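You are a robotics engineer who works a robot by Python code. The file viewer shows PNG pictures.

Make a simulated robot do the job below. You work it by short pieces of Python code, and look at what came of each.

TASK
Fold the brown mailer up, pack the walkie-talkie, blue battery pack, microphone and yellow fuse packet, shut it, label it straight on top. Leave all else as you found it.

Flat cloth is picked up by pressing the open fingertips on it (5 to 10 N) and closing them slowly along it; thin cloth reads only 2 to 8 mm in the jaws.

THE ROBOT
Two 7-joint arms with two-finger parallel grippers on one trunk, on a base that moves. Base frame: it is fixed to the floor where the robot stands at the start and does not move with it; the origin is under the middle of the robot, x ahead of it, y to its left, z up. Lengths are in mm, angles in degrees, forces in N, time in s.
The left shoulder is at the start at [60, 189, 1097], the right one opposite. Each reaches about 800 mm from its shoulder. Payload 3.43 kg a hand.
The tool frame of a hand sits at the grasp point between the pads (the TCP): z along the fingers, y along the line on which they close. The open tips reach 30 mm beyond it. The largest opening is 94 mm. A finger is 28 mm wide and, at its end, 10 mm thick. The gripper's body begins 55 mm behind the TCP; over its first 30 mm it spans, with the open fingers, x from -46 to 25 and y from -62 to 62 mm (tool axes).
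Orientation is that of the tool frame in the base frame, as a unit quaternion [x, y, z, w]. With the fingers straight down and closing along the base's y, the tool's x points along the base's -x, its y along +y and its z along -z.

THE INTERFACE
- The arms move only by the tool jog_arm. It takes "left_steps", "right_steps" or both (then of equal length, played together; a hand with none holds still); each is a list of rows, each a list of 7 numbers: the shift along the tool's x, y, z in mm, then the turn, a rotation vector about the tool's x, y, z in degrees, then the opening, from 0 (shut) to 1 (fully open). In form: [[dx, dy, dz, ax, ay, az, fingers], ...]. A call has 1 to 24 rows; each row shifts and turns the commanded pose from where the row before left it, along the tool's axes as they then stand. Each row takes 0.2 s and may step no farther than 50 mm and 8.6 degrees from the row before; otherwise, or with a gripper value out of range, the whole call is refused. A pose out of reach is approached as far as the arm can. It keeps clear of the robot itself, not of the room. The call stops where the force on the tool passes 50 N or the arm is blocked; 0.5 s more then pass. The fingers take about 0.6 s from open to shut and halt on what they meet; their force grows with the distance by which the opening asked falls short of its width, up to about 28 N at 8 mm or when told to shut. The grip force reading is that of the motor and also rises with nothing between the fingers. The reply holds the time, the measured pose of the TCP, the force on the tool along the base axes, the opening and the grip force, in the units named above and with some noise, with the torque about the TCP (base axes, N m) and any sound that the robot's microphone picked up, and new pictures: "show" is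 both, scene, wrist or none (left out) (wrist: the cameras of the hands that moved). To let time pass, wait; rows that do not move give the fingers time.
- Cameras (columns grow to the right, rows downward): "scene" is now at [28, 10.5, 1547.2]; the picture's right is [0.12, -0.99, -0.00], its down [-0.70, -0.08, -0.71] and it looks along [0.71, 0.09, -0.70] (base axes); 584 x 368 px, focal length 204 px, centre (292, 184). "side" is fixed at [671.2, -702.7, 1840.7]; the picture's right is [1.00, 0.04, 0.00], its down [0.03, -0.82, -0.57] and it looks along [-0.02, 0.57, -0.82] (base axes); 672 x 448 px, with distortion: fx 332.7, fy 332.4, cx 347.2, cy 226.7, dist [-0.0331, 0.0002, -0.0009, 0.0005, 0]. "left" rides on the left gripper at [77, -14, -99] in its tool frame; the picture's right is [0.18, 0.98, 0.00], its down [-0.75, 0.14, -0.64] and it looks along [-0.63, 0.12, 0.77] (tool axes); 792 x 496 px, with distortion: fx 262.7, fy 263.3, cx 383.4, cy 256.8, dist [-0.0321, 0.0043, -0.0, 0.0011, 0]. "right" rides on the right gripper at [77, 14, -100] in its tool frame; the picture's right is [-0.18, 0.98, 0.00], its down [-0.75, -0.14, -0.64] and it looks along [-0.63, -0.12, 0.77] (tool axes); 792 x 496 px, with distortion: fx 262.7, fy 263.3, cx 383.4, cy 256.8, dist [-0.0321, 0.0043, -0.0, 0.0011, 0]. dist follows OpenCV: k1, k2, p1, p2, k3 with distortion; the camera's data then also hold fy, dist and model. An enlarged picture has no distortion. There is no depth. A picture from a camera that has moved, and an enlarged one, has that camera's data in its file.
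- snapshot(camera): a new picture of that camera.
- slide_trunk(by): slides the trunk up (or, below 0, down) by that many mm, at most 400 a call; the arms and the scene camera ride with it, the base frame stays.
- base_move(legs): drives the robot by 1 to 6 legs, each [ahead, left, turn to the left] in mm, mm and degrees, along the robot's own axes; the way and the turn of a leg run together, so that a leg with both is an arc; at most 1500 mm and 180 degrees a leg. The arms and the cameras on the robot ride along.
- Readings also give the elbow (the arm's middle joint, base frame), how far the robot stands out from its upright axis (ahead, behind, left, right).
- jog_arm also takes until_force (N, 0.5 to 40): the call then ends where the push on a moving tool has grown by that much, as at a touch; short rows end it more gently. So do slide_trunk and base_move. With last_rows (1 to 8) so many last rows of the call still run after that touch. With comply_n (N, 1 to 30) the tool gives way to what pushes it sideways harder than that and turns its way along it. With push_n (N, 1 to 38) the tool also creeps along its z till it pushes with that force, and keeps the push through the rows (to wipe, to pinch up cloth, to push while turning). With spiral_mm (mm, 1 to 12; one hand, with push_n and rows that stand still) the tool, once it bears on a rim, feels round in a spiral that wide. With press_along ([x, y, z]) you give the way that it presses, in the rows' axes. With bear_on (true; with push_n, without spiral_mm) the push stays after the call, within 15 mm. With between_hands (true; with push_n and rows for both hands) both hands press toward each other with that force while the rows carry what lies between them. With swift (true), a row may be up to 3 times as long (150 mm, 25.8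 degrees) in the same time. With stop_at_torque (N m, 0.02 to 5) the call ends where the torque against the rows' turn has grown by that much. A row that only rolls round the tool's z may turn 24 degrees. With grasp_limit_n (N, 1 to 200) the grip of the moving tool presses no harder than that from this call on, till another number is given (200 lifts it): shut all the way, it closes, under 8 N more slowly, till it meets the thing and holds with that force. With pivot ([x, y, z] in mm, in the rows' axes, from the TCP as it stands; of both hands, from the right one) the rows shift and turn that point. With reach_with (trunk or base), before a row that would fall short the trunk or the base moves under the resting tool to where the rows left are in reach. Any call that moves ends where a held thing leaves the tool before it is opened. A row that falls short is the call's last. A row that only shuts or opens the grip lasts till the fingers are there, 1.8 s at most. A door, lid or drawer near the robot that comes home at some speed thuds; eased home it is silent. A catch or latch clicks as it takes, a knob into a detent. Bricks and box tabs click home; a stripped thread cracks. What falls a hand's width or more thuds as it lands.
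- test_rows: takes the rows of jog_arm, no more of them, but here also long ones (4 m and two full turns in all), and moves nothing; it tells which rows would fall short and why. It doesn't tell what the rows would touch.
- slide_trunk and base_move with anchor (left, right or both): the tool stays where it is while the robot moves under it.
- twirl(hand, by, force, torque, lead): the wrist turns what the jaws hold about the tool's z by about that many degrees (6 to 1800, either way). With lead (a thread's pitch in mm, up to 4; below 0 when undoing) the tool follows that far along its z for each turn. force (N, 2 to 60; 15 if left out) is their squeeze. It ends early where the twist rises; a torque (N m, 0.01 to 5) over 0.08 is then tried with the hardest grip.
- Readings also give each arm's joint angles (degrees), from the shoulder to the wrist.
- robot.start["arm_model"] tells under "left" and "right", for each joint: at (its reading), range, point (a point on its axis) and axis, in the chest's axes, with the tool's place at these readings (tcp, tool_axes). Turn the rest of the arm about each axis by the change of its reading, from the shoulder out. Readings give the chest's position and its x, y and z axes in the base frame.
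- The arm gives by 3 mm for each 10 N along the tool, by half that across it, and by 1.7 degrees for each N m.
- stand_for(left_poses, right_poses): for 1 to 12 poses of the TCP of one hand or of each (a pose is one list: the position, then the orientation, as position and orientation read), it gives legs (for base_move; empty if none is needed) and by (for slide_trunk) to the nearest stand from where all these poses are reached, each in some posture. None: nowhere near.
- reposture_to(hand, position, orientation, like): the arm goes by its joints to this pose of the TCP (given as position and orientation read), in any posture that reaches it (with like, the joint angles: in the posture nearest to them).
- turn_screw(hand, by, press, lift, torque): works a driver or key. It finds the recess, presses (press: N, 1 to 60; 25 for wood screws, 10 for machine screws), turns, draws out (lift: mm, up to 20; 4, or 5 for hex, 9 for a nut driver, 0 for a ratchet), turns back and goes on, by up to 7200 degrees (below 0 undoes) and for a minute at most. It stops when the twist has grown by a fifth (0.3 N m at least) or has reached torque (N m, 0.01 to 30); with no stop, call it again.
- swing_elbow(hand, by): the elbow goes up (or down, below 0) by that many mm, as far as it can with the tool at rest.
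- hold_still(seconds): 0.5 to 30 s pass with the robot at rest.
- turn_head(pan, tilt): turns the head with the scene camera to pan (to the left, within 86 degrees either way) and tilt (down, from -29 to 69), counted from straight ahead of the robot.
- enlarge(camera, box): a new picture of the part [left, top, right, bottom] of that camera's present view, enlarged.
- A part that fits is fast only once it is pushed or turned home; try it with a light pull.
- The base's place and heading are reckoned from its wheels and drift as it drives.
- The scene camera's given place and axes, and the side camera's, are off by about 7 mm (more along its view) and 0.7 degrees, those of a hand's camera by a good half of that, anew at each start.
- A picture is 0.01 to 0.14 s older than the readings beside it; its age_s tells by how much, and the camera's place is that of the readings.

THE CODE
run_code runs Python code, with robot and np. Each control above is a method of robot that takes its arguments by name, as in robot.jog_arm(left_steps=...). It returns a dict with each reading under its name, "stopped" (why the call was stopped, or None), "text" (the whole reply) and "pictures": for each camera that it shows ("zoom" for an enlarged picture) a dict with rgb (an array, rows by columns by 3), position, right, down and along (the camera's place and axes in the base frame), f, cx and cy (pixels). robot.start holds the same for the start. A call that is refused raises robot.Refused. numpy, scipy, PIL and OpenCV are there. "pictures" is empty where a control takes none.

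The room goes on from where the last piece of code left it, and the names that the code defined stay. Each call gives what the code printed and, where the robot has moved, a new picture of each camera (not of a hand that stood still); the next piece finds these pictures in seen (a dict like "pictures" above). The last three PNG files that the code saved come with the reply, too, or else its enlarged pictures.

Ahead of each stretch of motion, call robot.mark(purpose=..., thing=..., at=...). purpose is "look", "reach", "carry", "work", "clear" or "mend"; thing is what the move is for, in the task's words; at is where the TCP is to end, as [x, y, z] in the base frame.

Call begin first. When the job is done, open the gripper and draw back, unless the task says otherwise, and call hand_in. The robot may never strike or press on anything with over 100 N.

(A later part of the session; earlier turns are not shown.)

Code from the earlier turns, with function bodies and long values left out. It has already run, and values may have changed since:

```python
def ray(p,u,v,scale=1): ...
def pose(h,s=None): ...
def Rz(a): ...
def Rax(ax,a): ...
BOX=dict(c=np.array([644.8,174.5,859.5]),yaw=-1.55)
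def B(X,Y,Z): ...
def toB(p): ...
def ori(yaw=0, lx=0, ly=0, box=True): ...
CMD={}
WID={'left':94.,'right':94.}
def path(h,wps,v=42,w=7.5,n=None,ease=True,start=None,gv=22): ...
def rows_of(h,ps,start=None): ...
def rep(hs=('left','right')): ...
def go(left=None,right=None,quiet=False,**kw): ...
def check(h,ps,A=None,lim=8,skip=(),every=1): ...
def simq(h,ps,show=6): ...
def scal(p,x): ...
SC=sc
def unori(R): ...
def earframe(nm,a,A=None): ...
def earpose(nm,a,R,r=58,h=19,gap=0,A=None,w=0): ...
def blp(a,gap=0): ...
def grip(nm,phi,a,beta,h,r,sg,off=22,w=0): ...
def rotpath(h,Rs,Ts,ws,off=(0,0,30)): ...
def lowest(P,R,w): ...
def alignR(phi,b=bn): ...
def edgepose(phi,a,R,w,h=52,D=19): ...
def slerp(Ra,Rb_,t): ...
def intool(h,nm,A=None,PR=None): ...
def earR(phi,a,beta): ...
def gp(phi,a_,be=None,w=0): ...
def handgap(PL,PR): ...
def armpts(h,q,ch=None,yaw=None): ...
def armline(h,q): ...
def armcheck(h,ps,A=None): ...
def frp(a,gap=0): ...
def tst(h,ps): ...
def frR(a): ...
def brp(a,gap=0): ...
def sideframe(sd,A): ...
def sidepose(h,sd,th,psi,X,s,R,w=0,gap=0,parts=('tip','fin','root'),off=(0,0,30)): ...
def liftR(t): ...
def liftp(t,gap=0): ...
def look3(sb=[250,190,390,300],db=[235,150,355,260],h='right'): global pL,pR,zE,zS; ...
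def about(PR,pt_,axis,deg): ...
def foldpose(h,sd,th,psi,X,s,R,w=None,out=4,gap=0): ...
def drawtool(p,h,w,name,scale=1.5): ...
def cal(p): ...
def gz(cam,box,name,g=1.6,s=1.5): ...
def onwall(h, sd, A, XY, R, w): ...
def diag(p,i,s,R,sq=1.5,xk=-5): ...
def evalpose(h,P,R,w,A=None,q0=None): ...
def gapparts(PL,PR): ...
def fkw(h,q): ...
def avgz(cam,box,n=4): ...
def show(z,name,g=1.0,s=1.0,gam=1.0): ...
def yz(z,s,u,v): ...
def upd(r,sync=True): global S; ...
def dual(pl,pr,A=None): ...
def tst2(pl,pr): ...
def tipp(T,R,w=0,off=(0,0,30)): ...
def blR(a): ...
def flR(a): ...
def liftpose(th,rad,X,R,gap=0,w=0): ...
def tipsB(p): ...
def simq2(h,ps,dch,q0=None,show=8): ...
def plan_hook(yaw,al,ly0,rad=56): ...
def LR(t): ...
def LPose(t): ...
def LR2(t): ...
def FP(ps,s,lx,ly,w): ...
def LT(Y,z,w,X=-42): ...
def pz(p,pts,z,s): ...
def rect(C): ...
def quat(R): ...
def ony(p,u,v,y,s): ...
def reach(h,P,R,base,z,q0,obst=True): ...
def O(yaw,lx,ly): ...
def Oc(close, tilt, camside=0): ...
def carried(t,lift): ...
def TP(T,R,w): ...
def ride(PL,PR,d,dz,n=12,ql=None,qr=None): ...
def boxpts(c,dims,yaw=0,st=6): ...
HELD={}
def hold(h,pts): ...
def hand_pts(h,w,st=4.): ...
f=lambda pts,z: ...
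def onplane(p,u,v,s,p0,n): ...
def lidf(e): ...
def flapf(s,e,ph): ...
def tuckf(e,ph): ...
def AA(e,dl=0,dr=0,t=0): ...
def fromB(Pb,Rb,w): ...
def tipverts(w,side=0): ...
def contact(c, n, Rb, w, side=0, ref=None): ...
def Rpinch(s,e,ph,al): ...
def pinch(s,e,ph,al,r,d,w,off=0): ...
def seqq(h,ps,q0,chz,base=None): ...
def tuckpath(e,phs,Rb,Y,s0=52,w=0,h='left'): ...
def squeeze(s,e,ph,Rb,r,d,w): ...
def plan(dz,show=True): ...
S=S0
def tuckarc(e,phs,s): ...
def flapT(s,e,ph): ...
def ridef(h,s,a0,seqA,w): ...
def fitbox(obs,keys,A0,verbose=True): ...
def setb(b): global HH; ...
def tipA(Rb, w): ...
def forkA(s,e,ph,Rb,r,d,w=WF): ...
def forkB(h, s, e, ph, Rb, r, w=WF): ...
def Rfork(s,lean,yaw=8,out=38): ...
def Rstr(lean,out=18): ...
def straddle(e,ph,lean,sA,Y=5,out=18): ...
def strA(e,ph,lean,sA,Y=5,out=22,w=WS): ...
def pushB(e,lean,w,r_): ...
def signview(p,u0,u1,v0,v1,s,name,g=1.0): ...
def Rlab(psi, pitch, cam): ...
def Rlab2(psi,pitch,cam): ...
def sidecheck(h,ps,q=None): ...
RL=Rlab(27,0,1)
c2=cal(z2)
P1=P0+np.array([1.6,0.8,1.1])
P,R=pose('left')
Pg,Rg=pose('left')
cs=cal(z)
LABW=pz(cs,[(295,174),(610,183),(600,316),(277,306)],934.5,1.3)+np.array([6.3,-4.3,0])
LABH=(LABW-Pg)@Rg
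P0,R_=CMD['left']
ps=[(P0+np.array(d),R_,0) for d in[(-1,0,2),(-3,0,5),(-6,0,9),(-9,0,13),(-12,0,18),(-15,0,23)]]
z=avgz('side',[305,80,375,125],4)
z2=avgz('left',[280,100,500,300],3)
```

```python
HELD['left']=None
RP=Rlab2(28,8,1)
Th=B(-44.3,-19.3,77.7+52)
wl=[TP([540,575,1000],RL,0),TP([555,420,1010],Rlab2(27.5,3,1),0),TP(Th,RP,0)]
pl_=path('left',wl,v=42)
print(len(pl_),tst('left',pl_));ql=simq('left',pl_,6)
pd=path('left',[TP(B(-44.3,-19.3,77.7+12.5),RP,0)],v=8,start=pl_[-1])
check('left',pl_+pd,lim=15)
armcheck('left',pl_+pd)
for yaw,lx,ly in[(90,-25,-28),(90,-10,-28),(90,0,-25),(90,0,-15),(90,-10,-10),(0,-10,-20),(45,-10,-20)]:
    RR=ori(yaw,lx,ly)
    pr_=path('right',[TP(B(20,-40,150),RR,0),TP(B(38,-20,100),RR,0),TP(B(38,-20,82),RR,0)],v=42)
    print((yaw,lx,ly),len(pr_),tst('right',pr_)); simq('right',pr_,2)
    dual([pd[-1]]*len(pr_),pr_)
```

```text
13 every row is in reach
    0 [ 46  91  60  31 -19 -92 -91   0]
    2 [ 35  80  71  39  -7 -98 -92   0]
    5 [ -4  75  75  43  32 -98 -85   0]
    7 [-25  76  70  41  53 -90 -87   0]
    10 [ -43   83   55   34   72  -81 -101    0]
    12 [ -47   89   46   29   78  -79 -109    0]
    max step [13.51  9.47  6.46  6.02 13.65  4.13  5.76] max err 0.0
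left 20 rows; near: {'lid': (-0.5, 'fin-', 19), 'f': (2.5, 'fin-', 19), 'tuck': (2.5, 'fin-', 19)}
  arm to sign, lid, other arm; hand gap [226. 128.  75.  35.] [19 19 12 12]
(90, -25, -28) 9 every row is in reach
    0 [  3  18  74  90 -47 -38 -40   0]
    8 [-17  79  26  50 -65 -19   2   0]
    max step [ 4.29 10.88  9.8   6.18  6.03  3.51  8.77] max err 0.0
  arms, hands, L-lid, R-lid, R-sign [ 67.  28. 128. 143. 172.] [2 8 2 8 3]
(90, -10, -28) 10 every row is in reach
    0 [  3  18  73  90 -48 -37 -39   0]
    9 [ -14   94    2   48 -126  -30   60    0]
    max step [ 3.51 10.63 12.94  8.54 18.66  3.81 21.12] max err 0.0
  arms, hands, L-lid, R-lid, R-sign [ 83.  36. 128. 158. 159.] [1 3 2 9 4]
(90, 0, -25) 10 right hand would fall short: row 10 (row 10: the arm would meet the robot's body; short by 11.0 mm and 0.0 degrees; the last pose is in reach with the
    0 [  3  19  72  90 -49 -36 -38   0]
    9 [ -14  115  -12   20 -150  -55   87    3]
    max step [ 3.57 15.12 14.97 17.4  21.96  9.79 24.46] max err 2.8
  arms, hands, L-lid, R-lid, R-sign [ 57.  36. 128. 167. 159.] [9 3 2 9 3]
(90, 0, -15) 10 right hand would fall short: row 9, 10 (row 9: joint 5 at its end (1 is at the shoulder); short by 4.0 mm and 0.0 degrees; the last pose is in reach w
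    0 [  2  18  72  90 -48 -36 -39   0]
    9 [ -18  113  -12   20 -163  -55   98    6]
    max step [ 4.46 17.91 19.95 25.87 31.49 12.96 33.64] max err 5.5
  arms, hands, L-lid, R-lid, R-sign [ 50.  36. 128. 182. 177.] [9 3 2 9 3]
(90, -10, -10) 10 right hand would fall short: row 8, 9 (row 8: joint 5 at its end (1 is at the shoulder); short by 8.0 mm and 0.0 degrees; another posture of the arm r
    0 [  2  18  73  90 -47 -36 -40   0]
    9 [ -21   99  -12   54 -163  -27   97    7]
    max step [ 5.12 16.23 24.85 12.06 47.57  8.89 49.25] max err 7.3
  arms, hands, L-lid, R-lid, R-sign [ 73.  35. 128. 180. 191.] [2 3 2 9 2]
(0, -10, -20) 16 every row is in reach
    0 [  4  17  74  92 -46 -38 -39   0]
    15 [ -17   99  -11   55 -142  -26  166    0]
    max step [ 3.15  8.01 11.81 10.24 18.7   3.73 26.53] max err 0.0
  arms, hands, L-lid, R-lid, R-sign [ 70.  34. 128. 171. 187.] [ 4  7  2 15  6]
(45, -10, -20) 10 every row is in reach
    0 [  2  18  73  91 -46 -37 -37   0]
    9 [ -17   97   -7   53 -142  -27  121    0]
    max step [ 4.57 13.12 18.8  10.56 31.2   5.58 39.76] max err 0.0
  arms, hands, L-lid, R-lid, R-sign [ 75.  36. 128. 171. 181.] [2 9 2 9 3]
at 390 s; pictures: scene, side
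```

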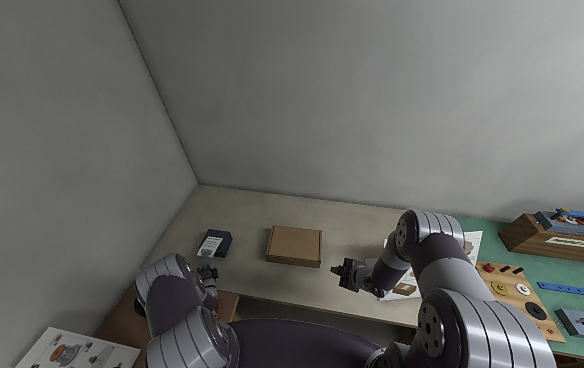

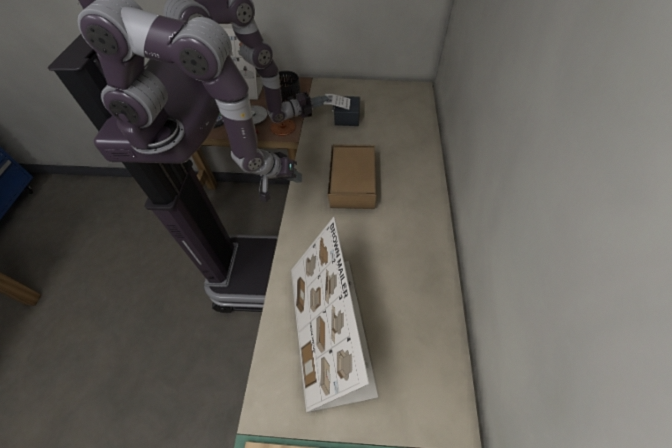

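```python
def Rlean(phi,lean,mode):
    # wrist leans toward azimuth phi by lean; mode: yaw of tool x relative to phi (0, +90, -90)
    a=np.radians(phi);u=np.array([np.cos(a),np.sin(a),0]);l=np.radians(lean)
    z=-(u*np.sin(l)+np.array([0,0,np.cos(l)]));t=np.cross([0,0,1],u)
    x={90:t,-90:-t,0:np.cross(t,z)*np.sign(np.cross(t,z)@u)}[mode]
    return Rz(BOX['yaw'])@np.stack([x,np.cross(z,x),z],1)
for phi,lean,mode in[(225,37,90),(225,37,0),(240,35,90),(240,35,0),(255,35,0),(270,35,0),(270,35,90),(180,45,90),(200,45,90),(210,40,90)]:
    RR=Rlean(phi,lean,mode)
    pr_=path('right',[TP(B(20,-40,150),RR,0),TP(B(38,-20,100),RR,0),TP(B(38,-20,86),RR,0)],v=42)
    pw=path('right',[TP(B(-45,-20,86),RR,0),TP(B(-45,5,86),RR,0),TP(B(45,5,86),RR,0),TP(B(45,-45,86),RR,0),TP(B(-45,-45,86),RR,0)],v=42,start=pr_[-1])
    print((phi,lean,mode),len(pr_),tst('right',(pr_+pw)[:24])); simq('right',pr_+pw,4)
    dual([pd[-1]]*len(pr_),pr_)
```

```text
(225, 37, 90) 11 every row is in reach
    0 [  3  17  75  90 -47 -38 -43   0]
    7 [-14  53  49  55 -63 -20 -51   0]
    13 [-21  56  67  37 -45 -20 -67   0]
    20 [-17  56  65  43 -46 -24 -71   0]
    max step [ 4.7  10.47 17.18  5.81 13.28  2.78 12.89] max err 0.0
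  arms, hands, L-lid, R-lid, R-sign [ 66.  33. 128. 146. 172.] [ 3 10  2 10  5]
(225, 37, 0) 9 every row is in reach
    0 [  3  18  73  90 -46 -38 -38   0]
    6 [-16  66  30  62 -58 -21  31   0]
    12 [-23  67  41  55 -37 -23  16   0]
    18 [-17  63  44  64 -36 -29   9   0]
    max step [ 4.7  10.42 13.14  5.63 15.36  3.78 15.26] max err 0.0
  arms, hands, L-lid, R-lid, R-sign [ 67.  18. 128. 146. 173.] [2 8 2 8 3]
(240, 35, 90) 12 every row is in reach
    0 [  4  17  74  90 -48 -38 -43   0]
    7 [-10  52  46  61 -81 -26 -43   0]
    14 [-17  61  55  43 -75 -24 -53   0]
    21 [-13  60  58  43 -78 -26 -54   0]
    max step [ 4.49 11.66 17.35  5.58 14.06  2.05 13.9 ] max err 0.0
  arms, hands, L-lid, R-lid, R-sign [ 80.  33. 128. 152. 153.] [ 3  4  2 11  6]
(240, 35, 0) 9 every row is in reach
    0 [  3  19  73  90 -48 -37 -37   0]
    6 [-13  74  16  64 -91 -25  49   0]
    12 [-19  73  31  57 -70 -24  33   0]
    18 [-13  65  42  58 -68 -27  24   0]
    max step [ 4.49 11.27 15.59  6.82 17.04  3.26 19.63] max err 0.0
  arms, hands, L-lid, R-lid, R-sign [ 79.  37. 128. 152. 157.] [2 3 2 8 4]
(255, 35, 0) 9 every row is in reach
    0 [  3  19  72  90 -49 -37 -37   0]
    6 [ -10   81   10   57 -114  -35   58    0]
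    12 [-16  79  22  55 -98 -30  45   0]
    18 [-10  71  33  57 -94 -31  34   0]
    max step [ 4.28 12.57 13.46 10.12 16.01  5.08 21.26] max err 0.0
  arms, hands, L-lid, R-lid, R-sign [ 86.  38. 128. 153. 144.] [1 3 2 8 4]
(270, 35, 0) 10 right hand would fall short: row 10, 16 (row 10: the arm is stretched; short by 12.0 mm and 0.0 degrees; another posture of the arm reaches the last p
    0 [  3  19  72  90 -50 -37 -38   0]
    6 [  -8   79   10   56 -126  -44   55    0]
    13 [ -14   89    9   51 -118  -39   52    0]
    19 [  -9   82   16   59 -114  -38   40    0]
    max step [ 4.14 22.45 16.44 26.26 15.78 13.22 18.62] max err 9.5
  arms, hands, L-lid, R-lid, R-sign [ 64.  37. 128. 154. 135.] [9 3 2 9 4]
(270, 35, 90) 16 right hand would fall short: row 16, 22 (row 16: the arm is stretched; short by 6.0 mm and 0.0 degrees; another posture of the arm reaches the last po
    0 [  5  17  74  91 -49 -39 -43   0]
    8 [ -4  51  45  64 -98 -37 -38   0]
    17 [ -11   91    6   49 -122  -42  -36    0]
    25 [  -9   82   16   59 -114  -38  -50    0]
    max step [ 4.14 22.45 16.44 26.26 12.42 13.23 18.62] max err 9.5
  arms, hands, L-lid, R-lid, R-sign [ 64.  34. 128. 154. 118.] [15  6  2 15  8]
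(180, 45, 90) 9 every row is in reach
    0 [  1  16  76  89 -41 -38 -44   0]
    6 [ -32   63   42   55   49  -29 -111    0]
    12 [ -40   71   41   52   54  -34 -108    0]
    18 [-36  64  52  55  42 -38 -98   0]
    max step [ 7.88 11.91 11.25  7.83 17.77  5.05 15.54] max err 0.0
  arms, hands, L-lid, R-lid, R-sign [  8.   6. 128. 132. 216.] [3 8 2 8 1]
(200, 45, 90) 9 every row is in reach
    0 [  2  17  76  89 -44 -38 -44   0]
    6 [-24  56  59  44   6 -23 -93   0]
    12 [-32  63  58  43  18 -30 -97   0]
    18 [-27  58  66  48   8 -36 -92   0]
    max step [ 6.07 10.84  7.25  8.46 10.69  6.76 11.87] max err 0.0
  arms, hands, L-lid, R-lid, R-sign [ 26.   6. 128. 130. 204.] [4 8 2 8 2]
(210, 40, 90) 9 every row is in reach
    0 [  2  17  75  89 -45 -38 -44   0]
    6 [-20  55  59  40 -26 -15 -73   0]
    12 [-28  60  65  34  -5 -19 -87   0]
    18 [-22  56  65  48 -11 -29 -87   0]
    max step [ 5.22 10.38 10.61  9.22 10.81  5.25  9.39] max err 0.0
  arms, hands, L-lid, R-lid, R-sign [ 47.  14. 128. 140. 192.] [3 8 2 8 3]
at 390 s; pictures: scene, side
```

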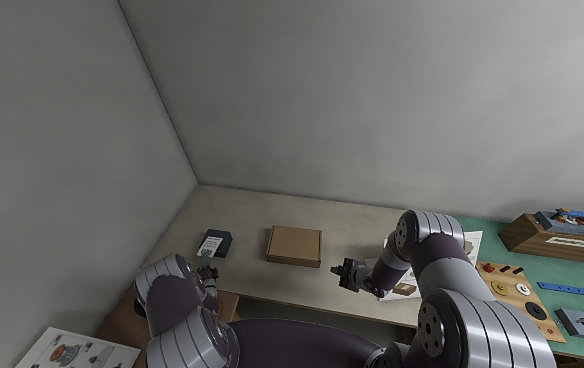

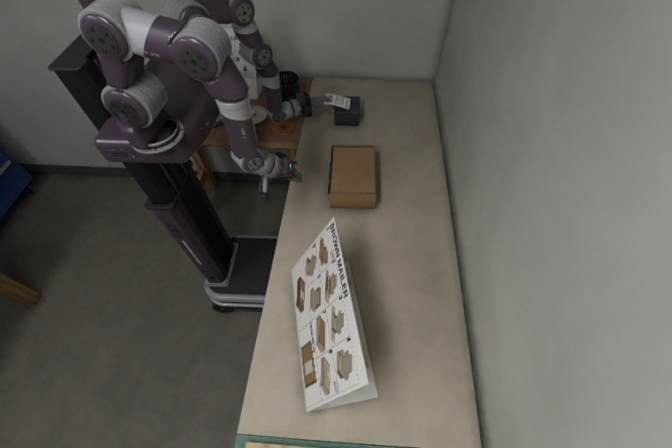

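```python
wl=[TP([540,570,1005],RL,0),TP([565,430,1022],Rlab2(27.5,2,1),0),TP(B(-44.3,25,152),Rlab2(28,5,1),0)]
pl_=path('left',wl,v=36)
print(len(pl_),tst('left',pl_));armcheck('left',pl_);sidecheck('left',pl_)
robot.mark(purpose='carry',thing='label',at=list(map(float,pl_[-1][0])))
r=go(left=pl_)
z=avgz('side',[300,125,400,210],4); show(z,'s0.png',1.4,1.5)
z2=avgz('left',[200,80,520,300],3); show(z2,'l1.png',1.6,1.2)
z3=avgz('scene',[245,205,345,275],4); show(z3,'c0.png',1.4,1.5)
```

```text
14 every row is in reach
  arm to sign, lid, other arm; hand gap [273. 147.  98.  61.] [13 13 13 13]
{('basket', 'hand'): (26, 0), ('hub', 'hand'): (54, 0), ('hub', 'arm'): (45, 0)}
left tcp [ 592.1  192.  1013.9] tipsB [-44.17  22.71 151.95] err [ 0.12 -2.28 -0.21] [ 0.07 -0.32 -0.03] F [0.1, 0.5, 0.2] T [0.01, -0.01, 0.01] w 0.5 g 27.9 q [ -42   81   54   36   71  -83 -101]
t 393.7 stopped: None {"left joints allow a turn about the tool's z of": [80.0, -60.0], 'stops so far': '2, the hardest at 67 N'}
at 394 s; pictures: scene, left, side, s0.png, l1.png, c0.png
```

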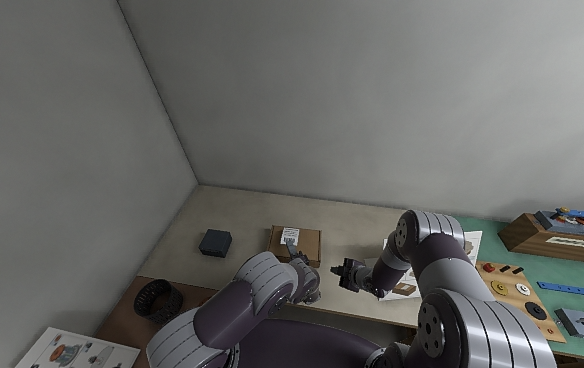

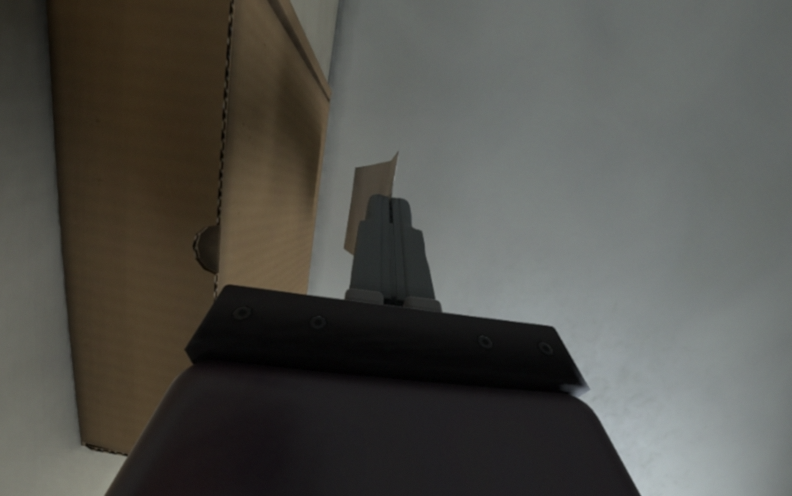

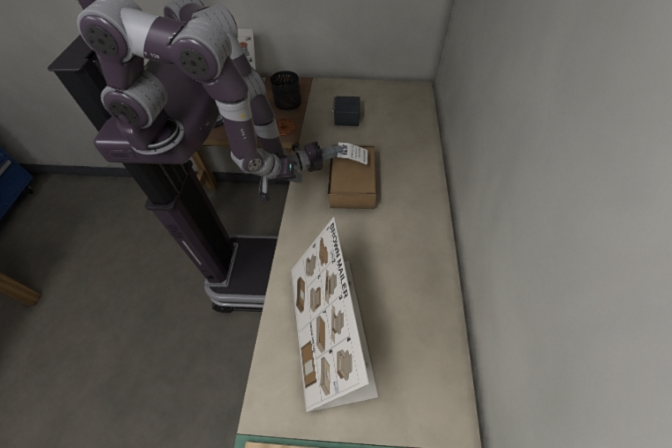

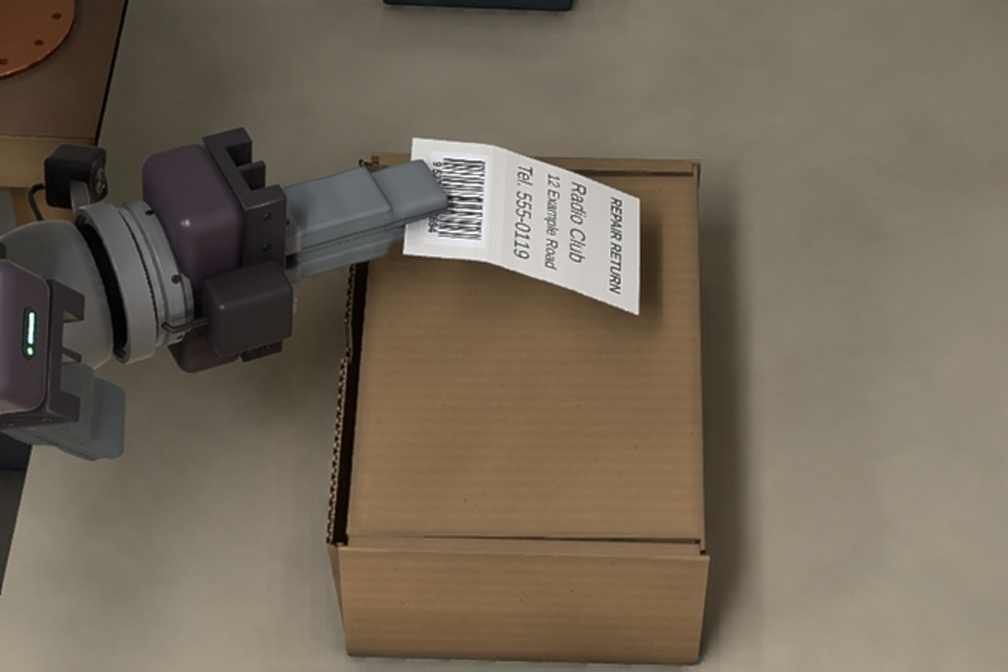

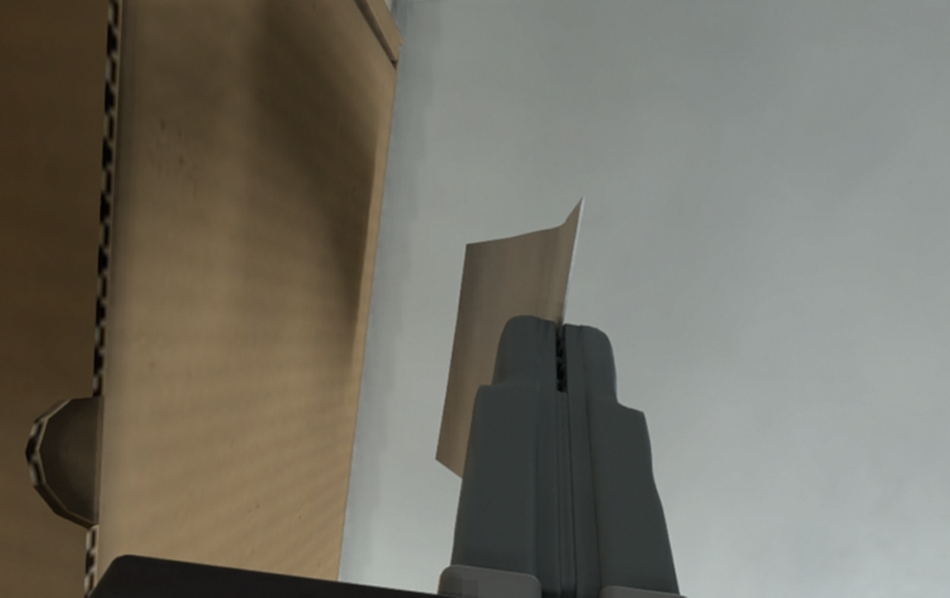

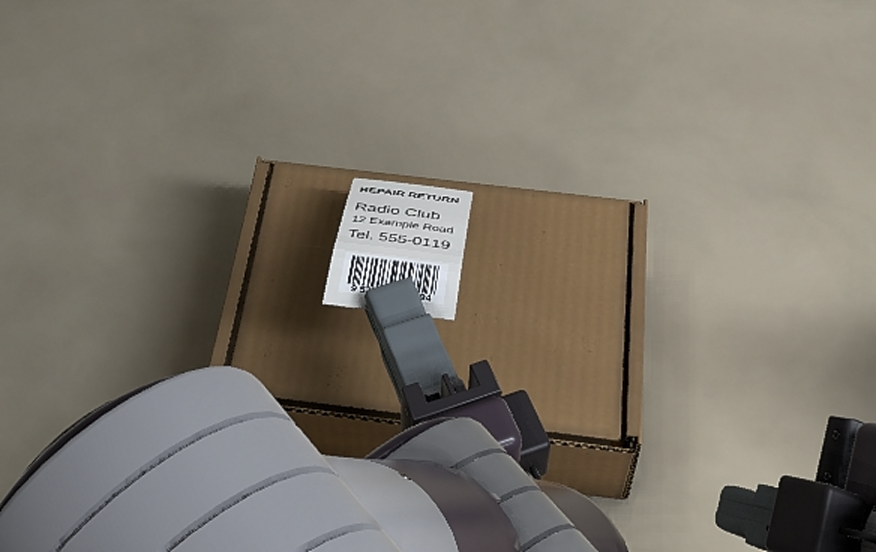

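```python
cs=cal(z);cl=cal(z2);cc=scal(z3,SC)
obs={'nearL':[(cs,412,138,1.5),(cl,583,198,1.2),(cc,322,304,1.5)],
 'nearR':[(cs,403,254,1.5),(cc,455,320,1.5)],
 'farL':[(cs,640,197,1.5),(cl,467,245,1.2),(cc,353,178,1.5)],
 'farR':[(cs,639,315,1.5),(cl,436,459,1.2),(cc,473,191,1.5)]}
def tri2(o):
    A=np.zeros((3,3));b=np.zeros(3);rs=[]
    for p,u,v,s in o:
        c,d=ray(p,u,v,s);d=d/np.linalg.norm(d);M=np.eye(3)-np.outer(d,d);A+=M;b+=M@c;rs.append((c,M))
    x=np.linalg.solve(A,b);return x,[round(float(np.linalg.norm(M@(x-c))),1) for c,M in rs]
C={}
for k,o in obs.items():
    x,e=tri2(o);C[k]=toB(x);print(k,C[k],e)
    if len(o)==3: x,e=tri2([o[0],o[2]]);print('   side+scene',toB(x),e)
P,R=pose('left');print(np.array([toB(P+R@p) for p in LABH]))
print('box corners side',[toB(p) for p in pz(cs,[(700,174),(703,541),(347,535)],940,1.5)])
print('box corners scene',[toB(p) for p in pz(cc,[(274,163),(629,201),(621,441)],940,1.5)])
```

```text
nearL [-59.35  58.88 152.78] [1.1, 1.8, 2.2]
   side+scene [-59.43  60.25 152.36] [1.4, 1.4]
nearR [-59.7  -16.05 151.54] [1.5, 1.5]
farL [ 48.21  57.85 119.51] [0.8, 1.7, 1.3]
   side+scene [ 48.08  58.69 120.01] [0.5, 0.5]
farR [ 48.34 -17.45 117.86] [1.2, 0.3, 1.4]
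   side+scene [ 48.17 -17.71 118.51] [1.3, 1.3]
[[-57.44  60.51 152.47]
 [ 57.19  61.26 142.66]
 [ 56.96 -16.92 142.37]
 [-57.15 -17.39 152.14]]
box corners side [array([ 79.83, 119.78,  80.2 ]), array([  77.73, -121.28,   80.2 ]), array([ -82.52, -123.05,   80.2 ])]
box corners scene [array([ 79.71, 117.08,  80.2 ]), array([  79.63, -118.39,   80.2 ]), array([ -83.69, -117.18,   80.2 ])]
at 394 s; pictures: none, as the robot has not moved
```

```python
def lidZ(X): return 77.2+(X+78)*0.025
def lidgap(h,ps):
    out=[]
    for P,R,w in ps:
        q=np.vstack([p@R.T+P for p in hand_pts(h,w,2.).values()]);qb=(q-BOX['c'])@Rz(BOX['yaw'])
        m=(qb[:,0]>-92)&(qb[:,0]<84)&(np.abs(qb[:,1])<130)
        out.append((qb[m,2]-lidZ(qb[m,0])).min() if m.any() else 99)
    return np.array(out)
RP=Rlab2(28.2,8,1);Yt=-17.8
p1=path('left',[TP(B(-38,-10,134),Rlab2(28.2,7.5,1),0),TP(B(-36.5,Yt,122),RP,0)],v=14)
p2=[TP(B(X,Yt,Z),RP,0) for X,Z in[(-36.5,117.7),(-38.4,113),(-40.3,108),(-41.5,103.5),(-42.6,99),(-43.2,95),(-43.5,92.3)]]
print(len(p1),lidgap('left',p1+p2),tst('left',p1+p2));armcheck('left',p1+p2)
robot.mark(purpose='carry',thing='label',at=list(map(float,p2[-1][0])))
r=go(left=p1+p2)
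print('gap',lidgap('left',[(*pose('left'),0)]))
z=avgz('side',[310,140,395,212],4); show(z,'s0.png',1.4,1.5)
z2=avgz('left',[200,80,520,300],3); show(z2,'l1.png',1.6,1.2)
z3=avgz('scene',[255,215,335,275],4); show(z3,'c0.png',1.4,1.5)
```

```text
6 [59.32 54.98 49.56 44.14 36.13 32.04 27.74 23.09 18.14 13.67  9.2   5.21  2.52] left hand would fall short: row 9, 10, 11, 12 (row 9: the arm would meet the robot's body; short by 6.0 mm and 0.0 degrees; the last pose is in reach 
  arm to sign, lid, other arm; hand gap [227. 127.  78.  36.] [12 12  3  3]
>>> 396.4 {'left hand out of reach, approached as far as the arm can': "row 10 (row 10: the arm would meet the robot's body; short by 4.0 mm and 0.0 degrees)"}
left tcp [594.7 150.9 970.9] tipsB [-42.03 -18.28 107.42] err [ 1.49 -0.5  15.12] [-0.05 -0.03  0.06] F [0.2, 0.0, 0.3] T [0.0, -0.05, -0.02] w 0.5 g 28.0 q [ -47   97   36   31   78  -79 -109]
t 396.4 stopped: None {'left hand out of reach, approached as far as the arm can': "row 10 (row 10: the arm would meet the robot's body; short by 4.0 mm and 0.0 degrees)", "left joints allow a turn about the tool's z of": [60.0, 0.0], 'stops so far': '2, the hardest at 67 N'}
gap [17.62]
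at 396 s; pictures: scene, left, side, s0.png, l1.png, c0.png
```

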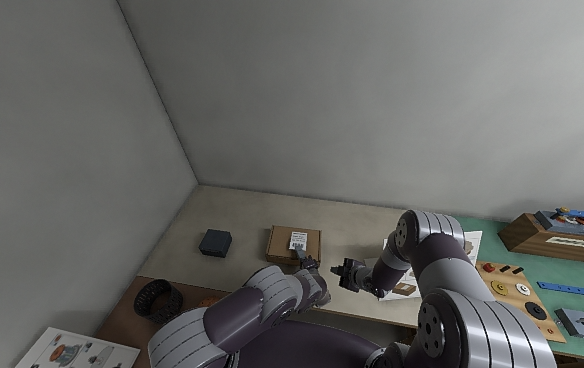

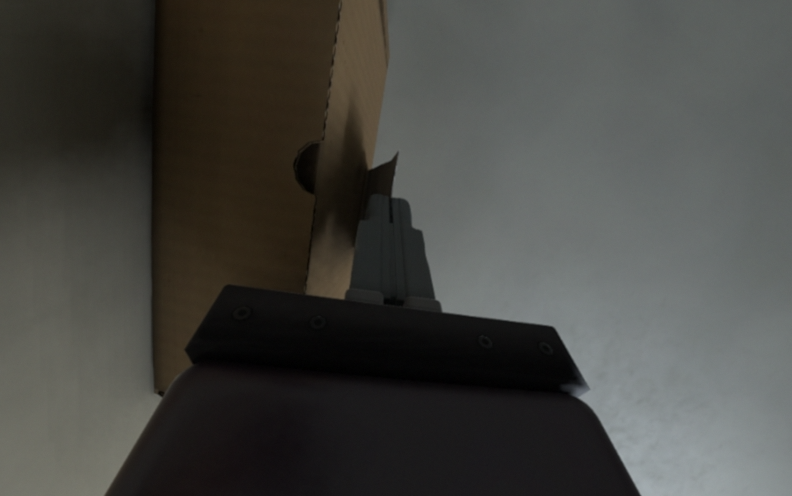

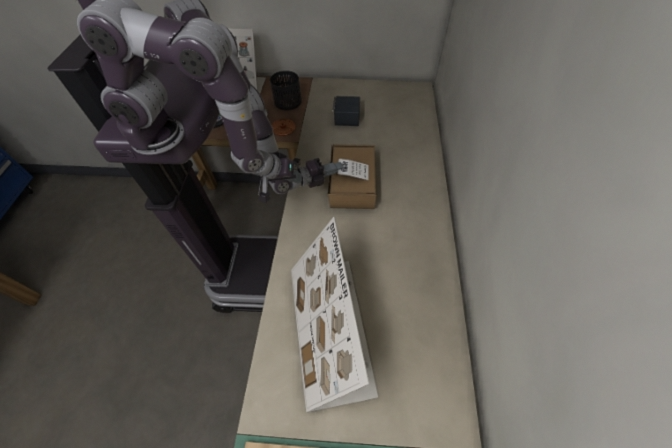

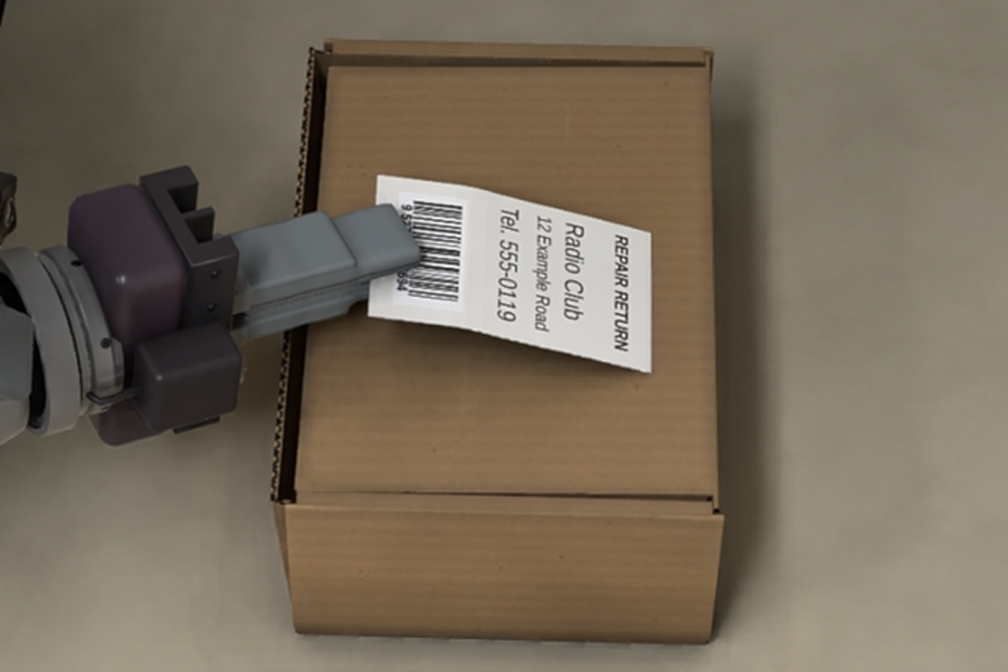

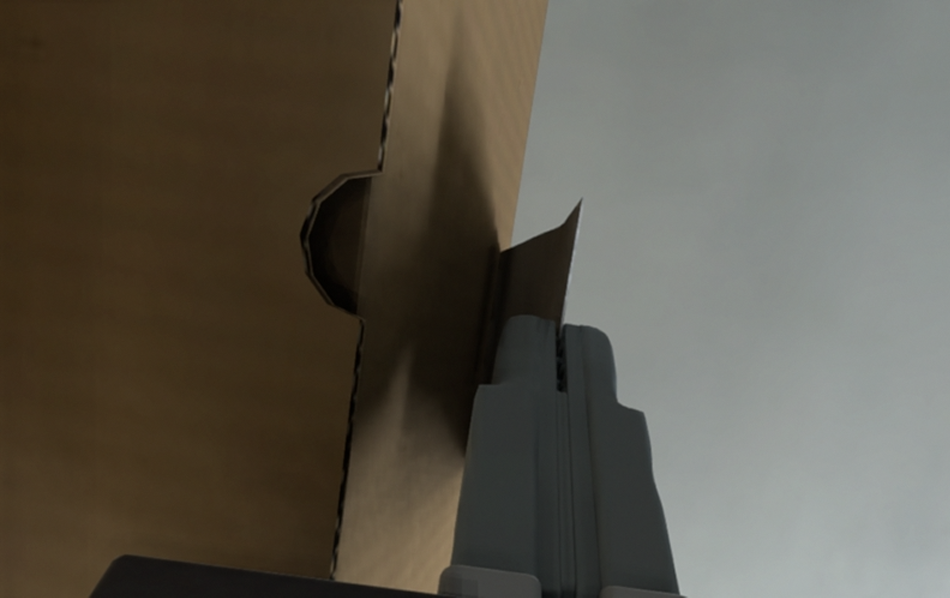

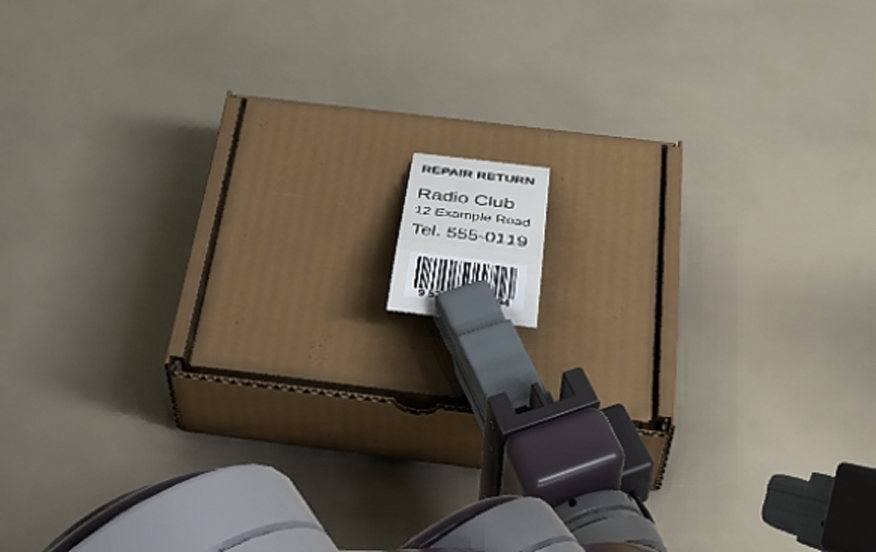

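```python
print(S['text'][:900])
print(robot.test_rows(left_steps=[[0,0,0,0,0,0,0]])['text'])
CMD['left']=pose('left')
RP=CMD['left'][1]
def full(h,ps): return robot.test_rows(**{h+'_steps':rows_of(h,ps)})['text']
for tgt in[(-43.5,-18.3,92.3),(-68,-18.3,96),(-68,-18.3,111),(-68,-8,111),(-68,0,111),(-72,10,114),(-80,40,130)]:
    print(tgt,full('left',[TP(B(*tgt),RP,0)])[:420])
print(S['chest position'],S['trunk travel left (down, up)'],S['left_elbow'])
```

```text
t: 396.4
left_position: [594.7, 150.9, 970.9]
left_orientation: [0.404, 0.631, 0.58, 0.32]
left_contact_force: [0.2, 0.0, 0.3]
left_ft_torque: [0.0, -0.05, -0.02]
left_gripper_width: 0.5
left_finger_force: 28.0
left_joint angles: [-46.7, 97.3, 36.3, 31.1, 77.5, -79.4, -108.8]
left_elbow: [343.1, 133.5, 1248.4]
left hand out of reach, approached as far as the arm can: row 10 (row 10: the arm would meet the robot's body; short by 4.0 mm and 0.0 degrees)
right_position: [482.4, 1.4, 1084.1]
right_orientation: [-0.633, 0.707, 0.019, 0.317]
right_contact_force: [-0.4, 0.6, 0.9]
right_ft_torque: [-0.02, 0.03, 0.01]
right_gripper_width: 0.0
right_finger_force: 22.3
right_joint angles: [5.2, 15.4, 74.8, 92.6, -47.6, -38.9, -42.0]
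right_elbow: [375.0, -82.0, 1520.6]
left joints allow a turn about the tool's z of: [60.0, 0.0]
trunk travel left (down, up): [-978.0, 12.0]
robot x, y, heading: [115.7
every row is in reach
(-43.5, -18.3, 92.3) left hand would fall short: row 1 (row 1: the arm would meet the robot's body; short by 14.0 mm and 0.0 degrees; the last pose is in reach with the trunk moved by -50.0 mm; with reach_with the robot looks for a place from which the rows are in reach)
(-68, -18.3, 96) left hand would fall short: row 1 (row 1: the arm would meet the robot's body; short by 27.0 mm and 0.0 degrees; the last pose is in reach with the trunk moved by -50.0 mm; with reach_with the robot looks for a place from which the rows are in reach)
(-68, -18.3, 111) every row is in reach
(-68, -8, 111) every row is in reach
(-68, 0, 111) every row is in reach
(-72, 10, 114) every row is in reach
(-80, 40, 130) every row is in reach
[115.6, 122.5, 1401.8] [-978.0, 12.0] [343.1, 133.5, 1248.4]
at 396 s; pictures: scene, side
```

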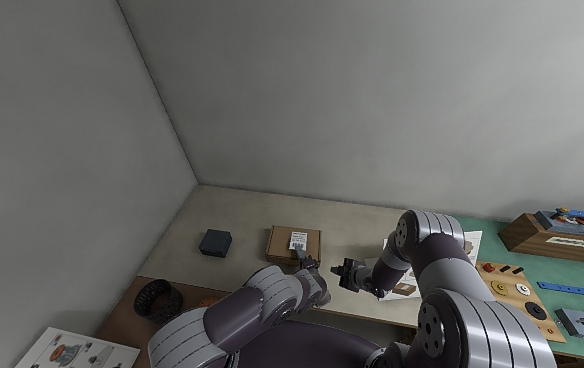

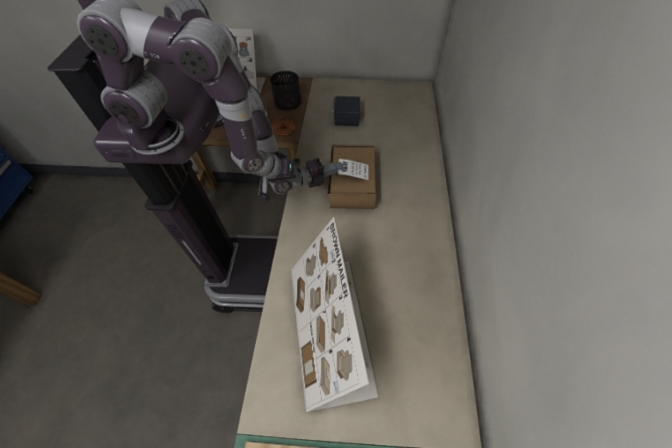

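```python
cs=cal(z);cc=scal(z3,SC)
print('side far',[toB(p) for p in pz(cs,[(651,232),(651,373)],940.8,1.5)])
print('scene far',[toB(p) for p in pz(cc,[(413,153),(550,168)],940.8,1.5)])
print('side near',[toB(p) for p in pz(cs,[(377,175),(368,316)],859.8+109.3,1.5)])
print('scene near',[toB(p) for p in pz(cc,[(387,311),(538,327)],859.8+109.3,1.5)])
print('lid side',[toB(p) for p in pz(cs,[(711,66),(718,496)],940.8,1.5)],[toB(p) for p in pz(cs,[(329,67),(296,490)],937,1.5)])
print('lid scene',[toB(p) for p in pz(cc,[(246,98),(662,143)],940.8,1.5)],[toB(p) for p in pz(cc,[(192,362),(652,418)],937,1.5)])
P,R=pose('left')
robot.mark(purpose='carry',thing='label',at=[float(P[0]),float(P[1]),float(P[2]-15)])
r=robot.slide_trunk(by=-15,until_force=3);upd(r);rep()
print('gap',lidgap('left',[(*pose('left'),0)]),S['chest position'])
z=avgz('side',[310,140,395,212],4); show(z,'s0.png',1.4,1.5)
z2=avgz('left',[200,80,520,300],3); show(z2,'l1.png',2.2,1.2)
z3=avgz('scene',[255,215,335,275],4); show(z3,'c0.png',1.4,1.5)
```

```text
side far [array([53.5 , 18.45, 81.  ]), array([ 53.27, -58.73,  81.  ])]
scene far [array([55.21, 18.72, 81.  ]), array([ 55.1 , -57.67,  81.  ])]
side near [array([-57.23,  18.  , 109.3 ]), array([-57.06, -58.93, 109.3 ])]
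scene near [array([-55.57,  19.48, 109.3 ]), array([-54.87, -56.76, 109.3 ])]
lid side [array([ 79.23, 117.63,  81.  ]), array([  78.53, -120.93,   81.  ])] [array([-82.98, 115.89,  77.2 ]), array([ -82.36, -120.01,   77.2 ])]
lid scene [array([ 79.32, 117.31,  81.  ]), array([  78.93, -119.  ,   81.  ])] [array([-78.81, 116.91,  77.2 ]), array([ -79.81, -117.68,   77.2 ])]
left tcp [596.2 150.7 954.7] tipsB [-40.55 -18.46  91.2 ] err [0. 0. 0.] [0. 0. 0.] F [-0.4, -1.2, -1.0] T [0.01, -0.02, -0.05] w 0.5 g 27.8 q [ -47   99   35   31   78  -79 -109]
right tcp [ 483.     0.3 1068.7] tipsB [-167.98 -169.59  184.94] err [0. 0. 0.] [0. 0. 0.] F [0.6, -0.5, 0.0] T [0.01, -0.01, 0.04] w 0.0 g 22.0 q [  5  16  76  92 -48 -39 -42]
t 397.9 stopped: None {'stops so far': '2, the hardest at 67 N'}
gap [1.36] [114.7, 121.5, 1389.8]
at 398 s; pictures: scene, right, left, side, s0.png, l1.png, c0.png
```

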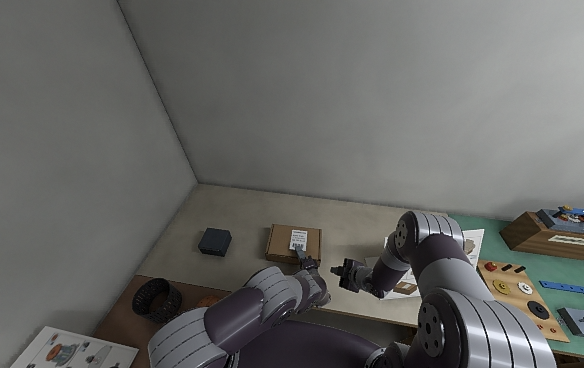

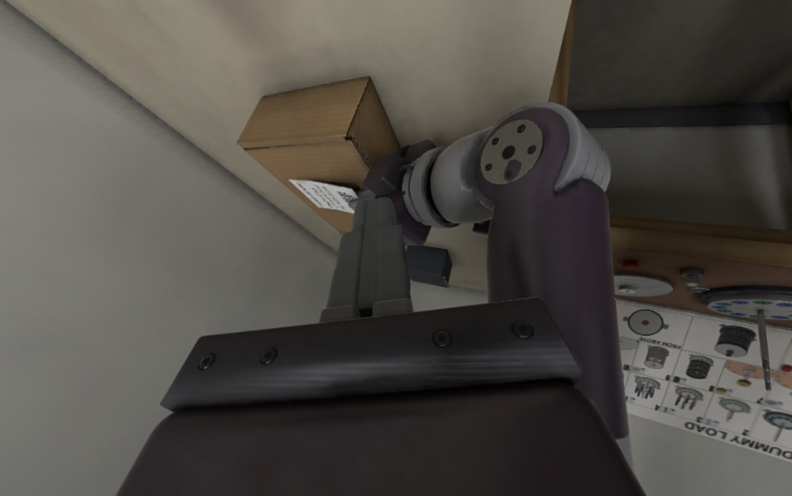

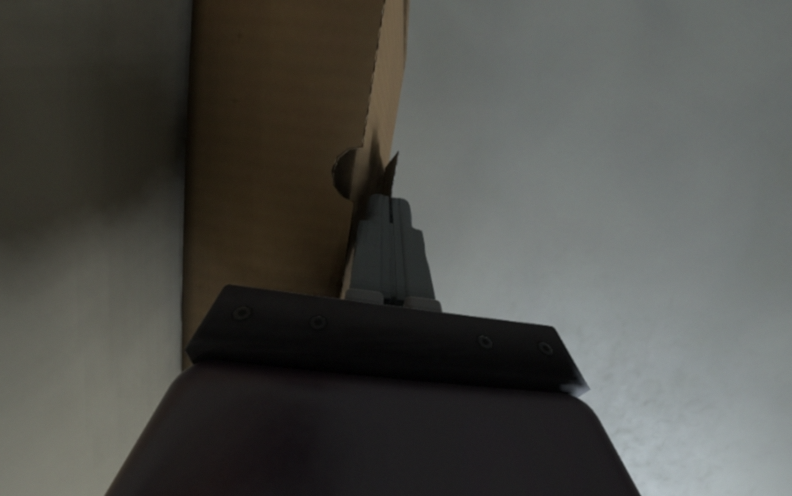

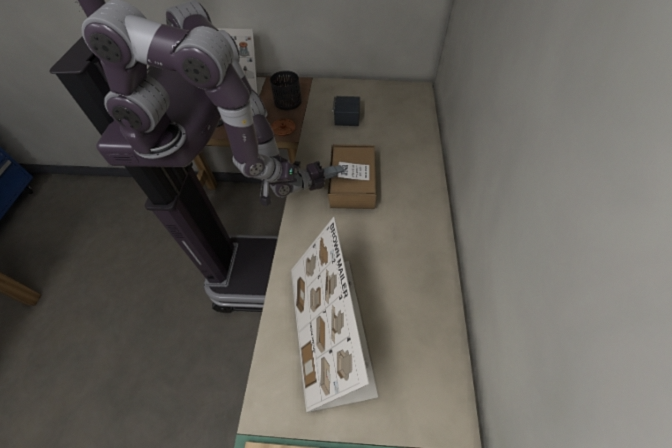

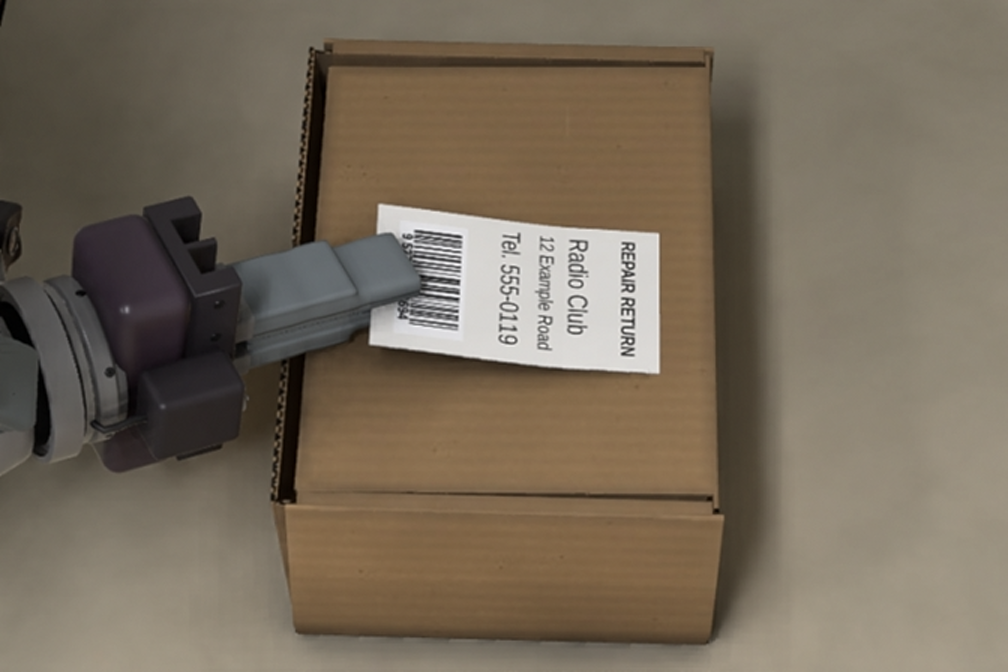

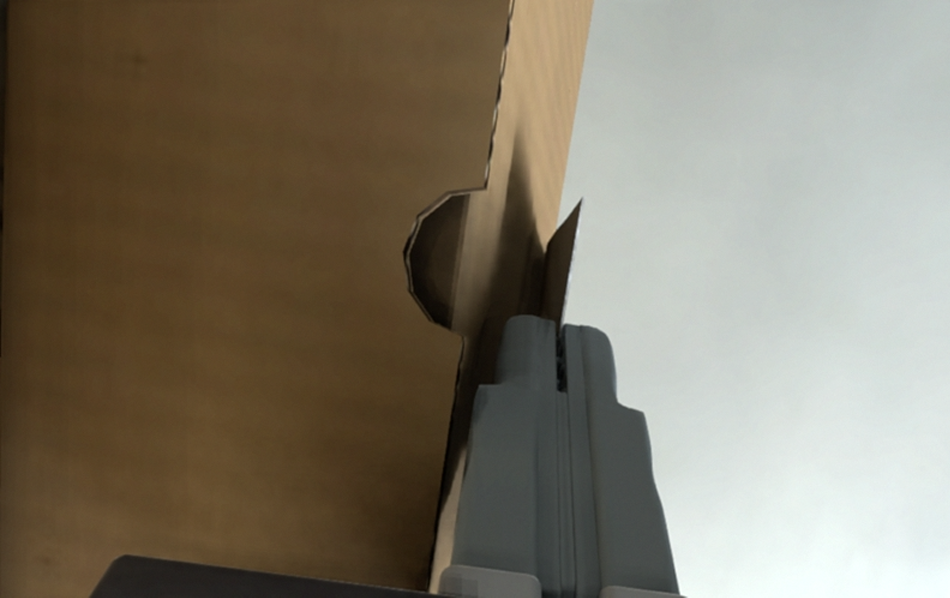

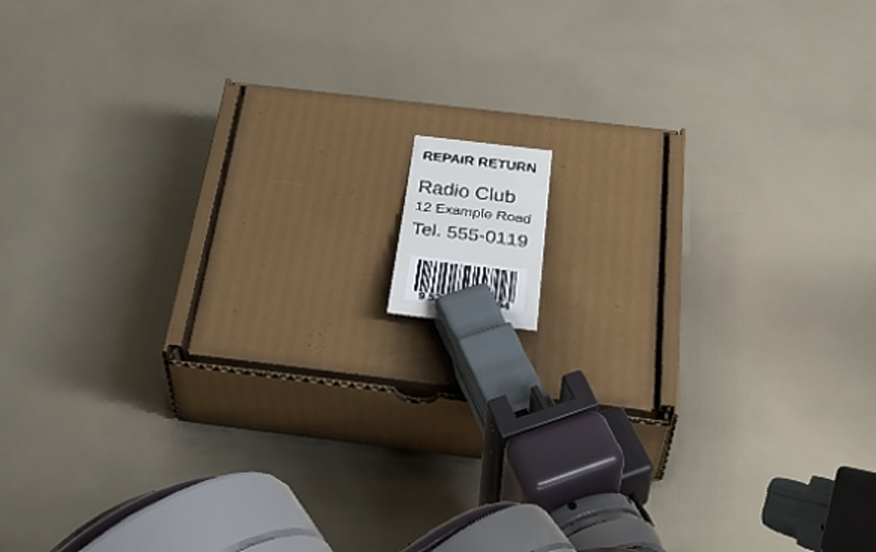

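```python
WID['right']=0
Rb=Rz(-BOX['yaw'])@Rlean(228,36,90)
nL=np.array([-0.025,0,1.]);nL/=np.linalg.norm(nL)
# tilt so the edge lies in the lid plane
Rb=Rax([0,1,0],-1.4)@Rb
V=tipverts(0)@Rb.T;o=np.argsort(V@nL);print(V[o],(V@nL)[o])
ref=tipverts(0)[o[:2]].mean(0);print(ref)
def RUB(X,Y,dz): 
    Pb=np.array([X,Y,lidZ(X)+0.4+dz])-Rb@ref
    return fromB(Pb,Rb,0)
pr_=path('right',[RUB(-20,-75,85),RUB(35,-24,38),RUB(39,-20,8)],v=36)
print(len(pr_),full('right',pr_)[:300]);simq('right',pr_,4)
dual([(*pose('left'),0)]*len(pr_),pr_);print(lidgap('right',pr_))
```

```text
[[ 17.52  -2.28 -29.73]
 [ -3.28  16.46 -30.24]
 [ 28.06   9.75 -17.71]
 [  7.26  28.48 -18.22]] [-30.16 -30.15 -18.41 -18.4 ]
[ 0. 10. 30.]
13 every row is in reach
    0 [  4  17  75  90 -48 -38 -43   0]
    4 [ -6  26  70  74 -52 -30 -53   0]
    8 [-13  43  56  59 -65 -22 -57   0]
    12 [-17  73  32  47 -76 -18 -41   0]
    max step [ 2.78 10.    9.58  4.17  4.78  2.22  6.75] max err 0.0
  arms, hands, L-lid, R-lid, R-sign [ 61.  31. 124. 155. 167.] [ 4  5  1 12  6]
[99.   99.   99.   99.   91.7  89.48 87.86 86.34 79.28 61.41 43.54 21.56  8.39]
at 398 s; pictures: scene, side
```

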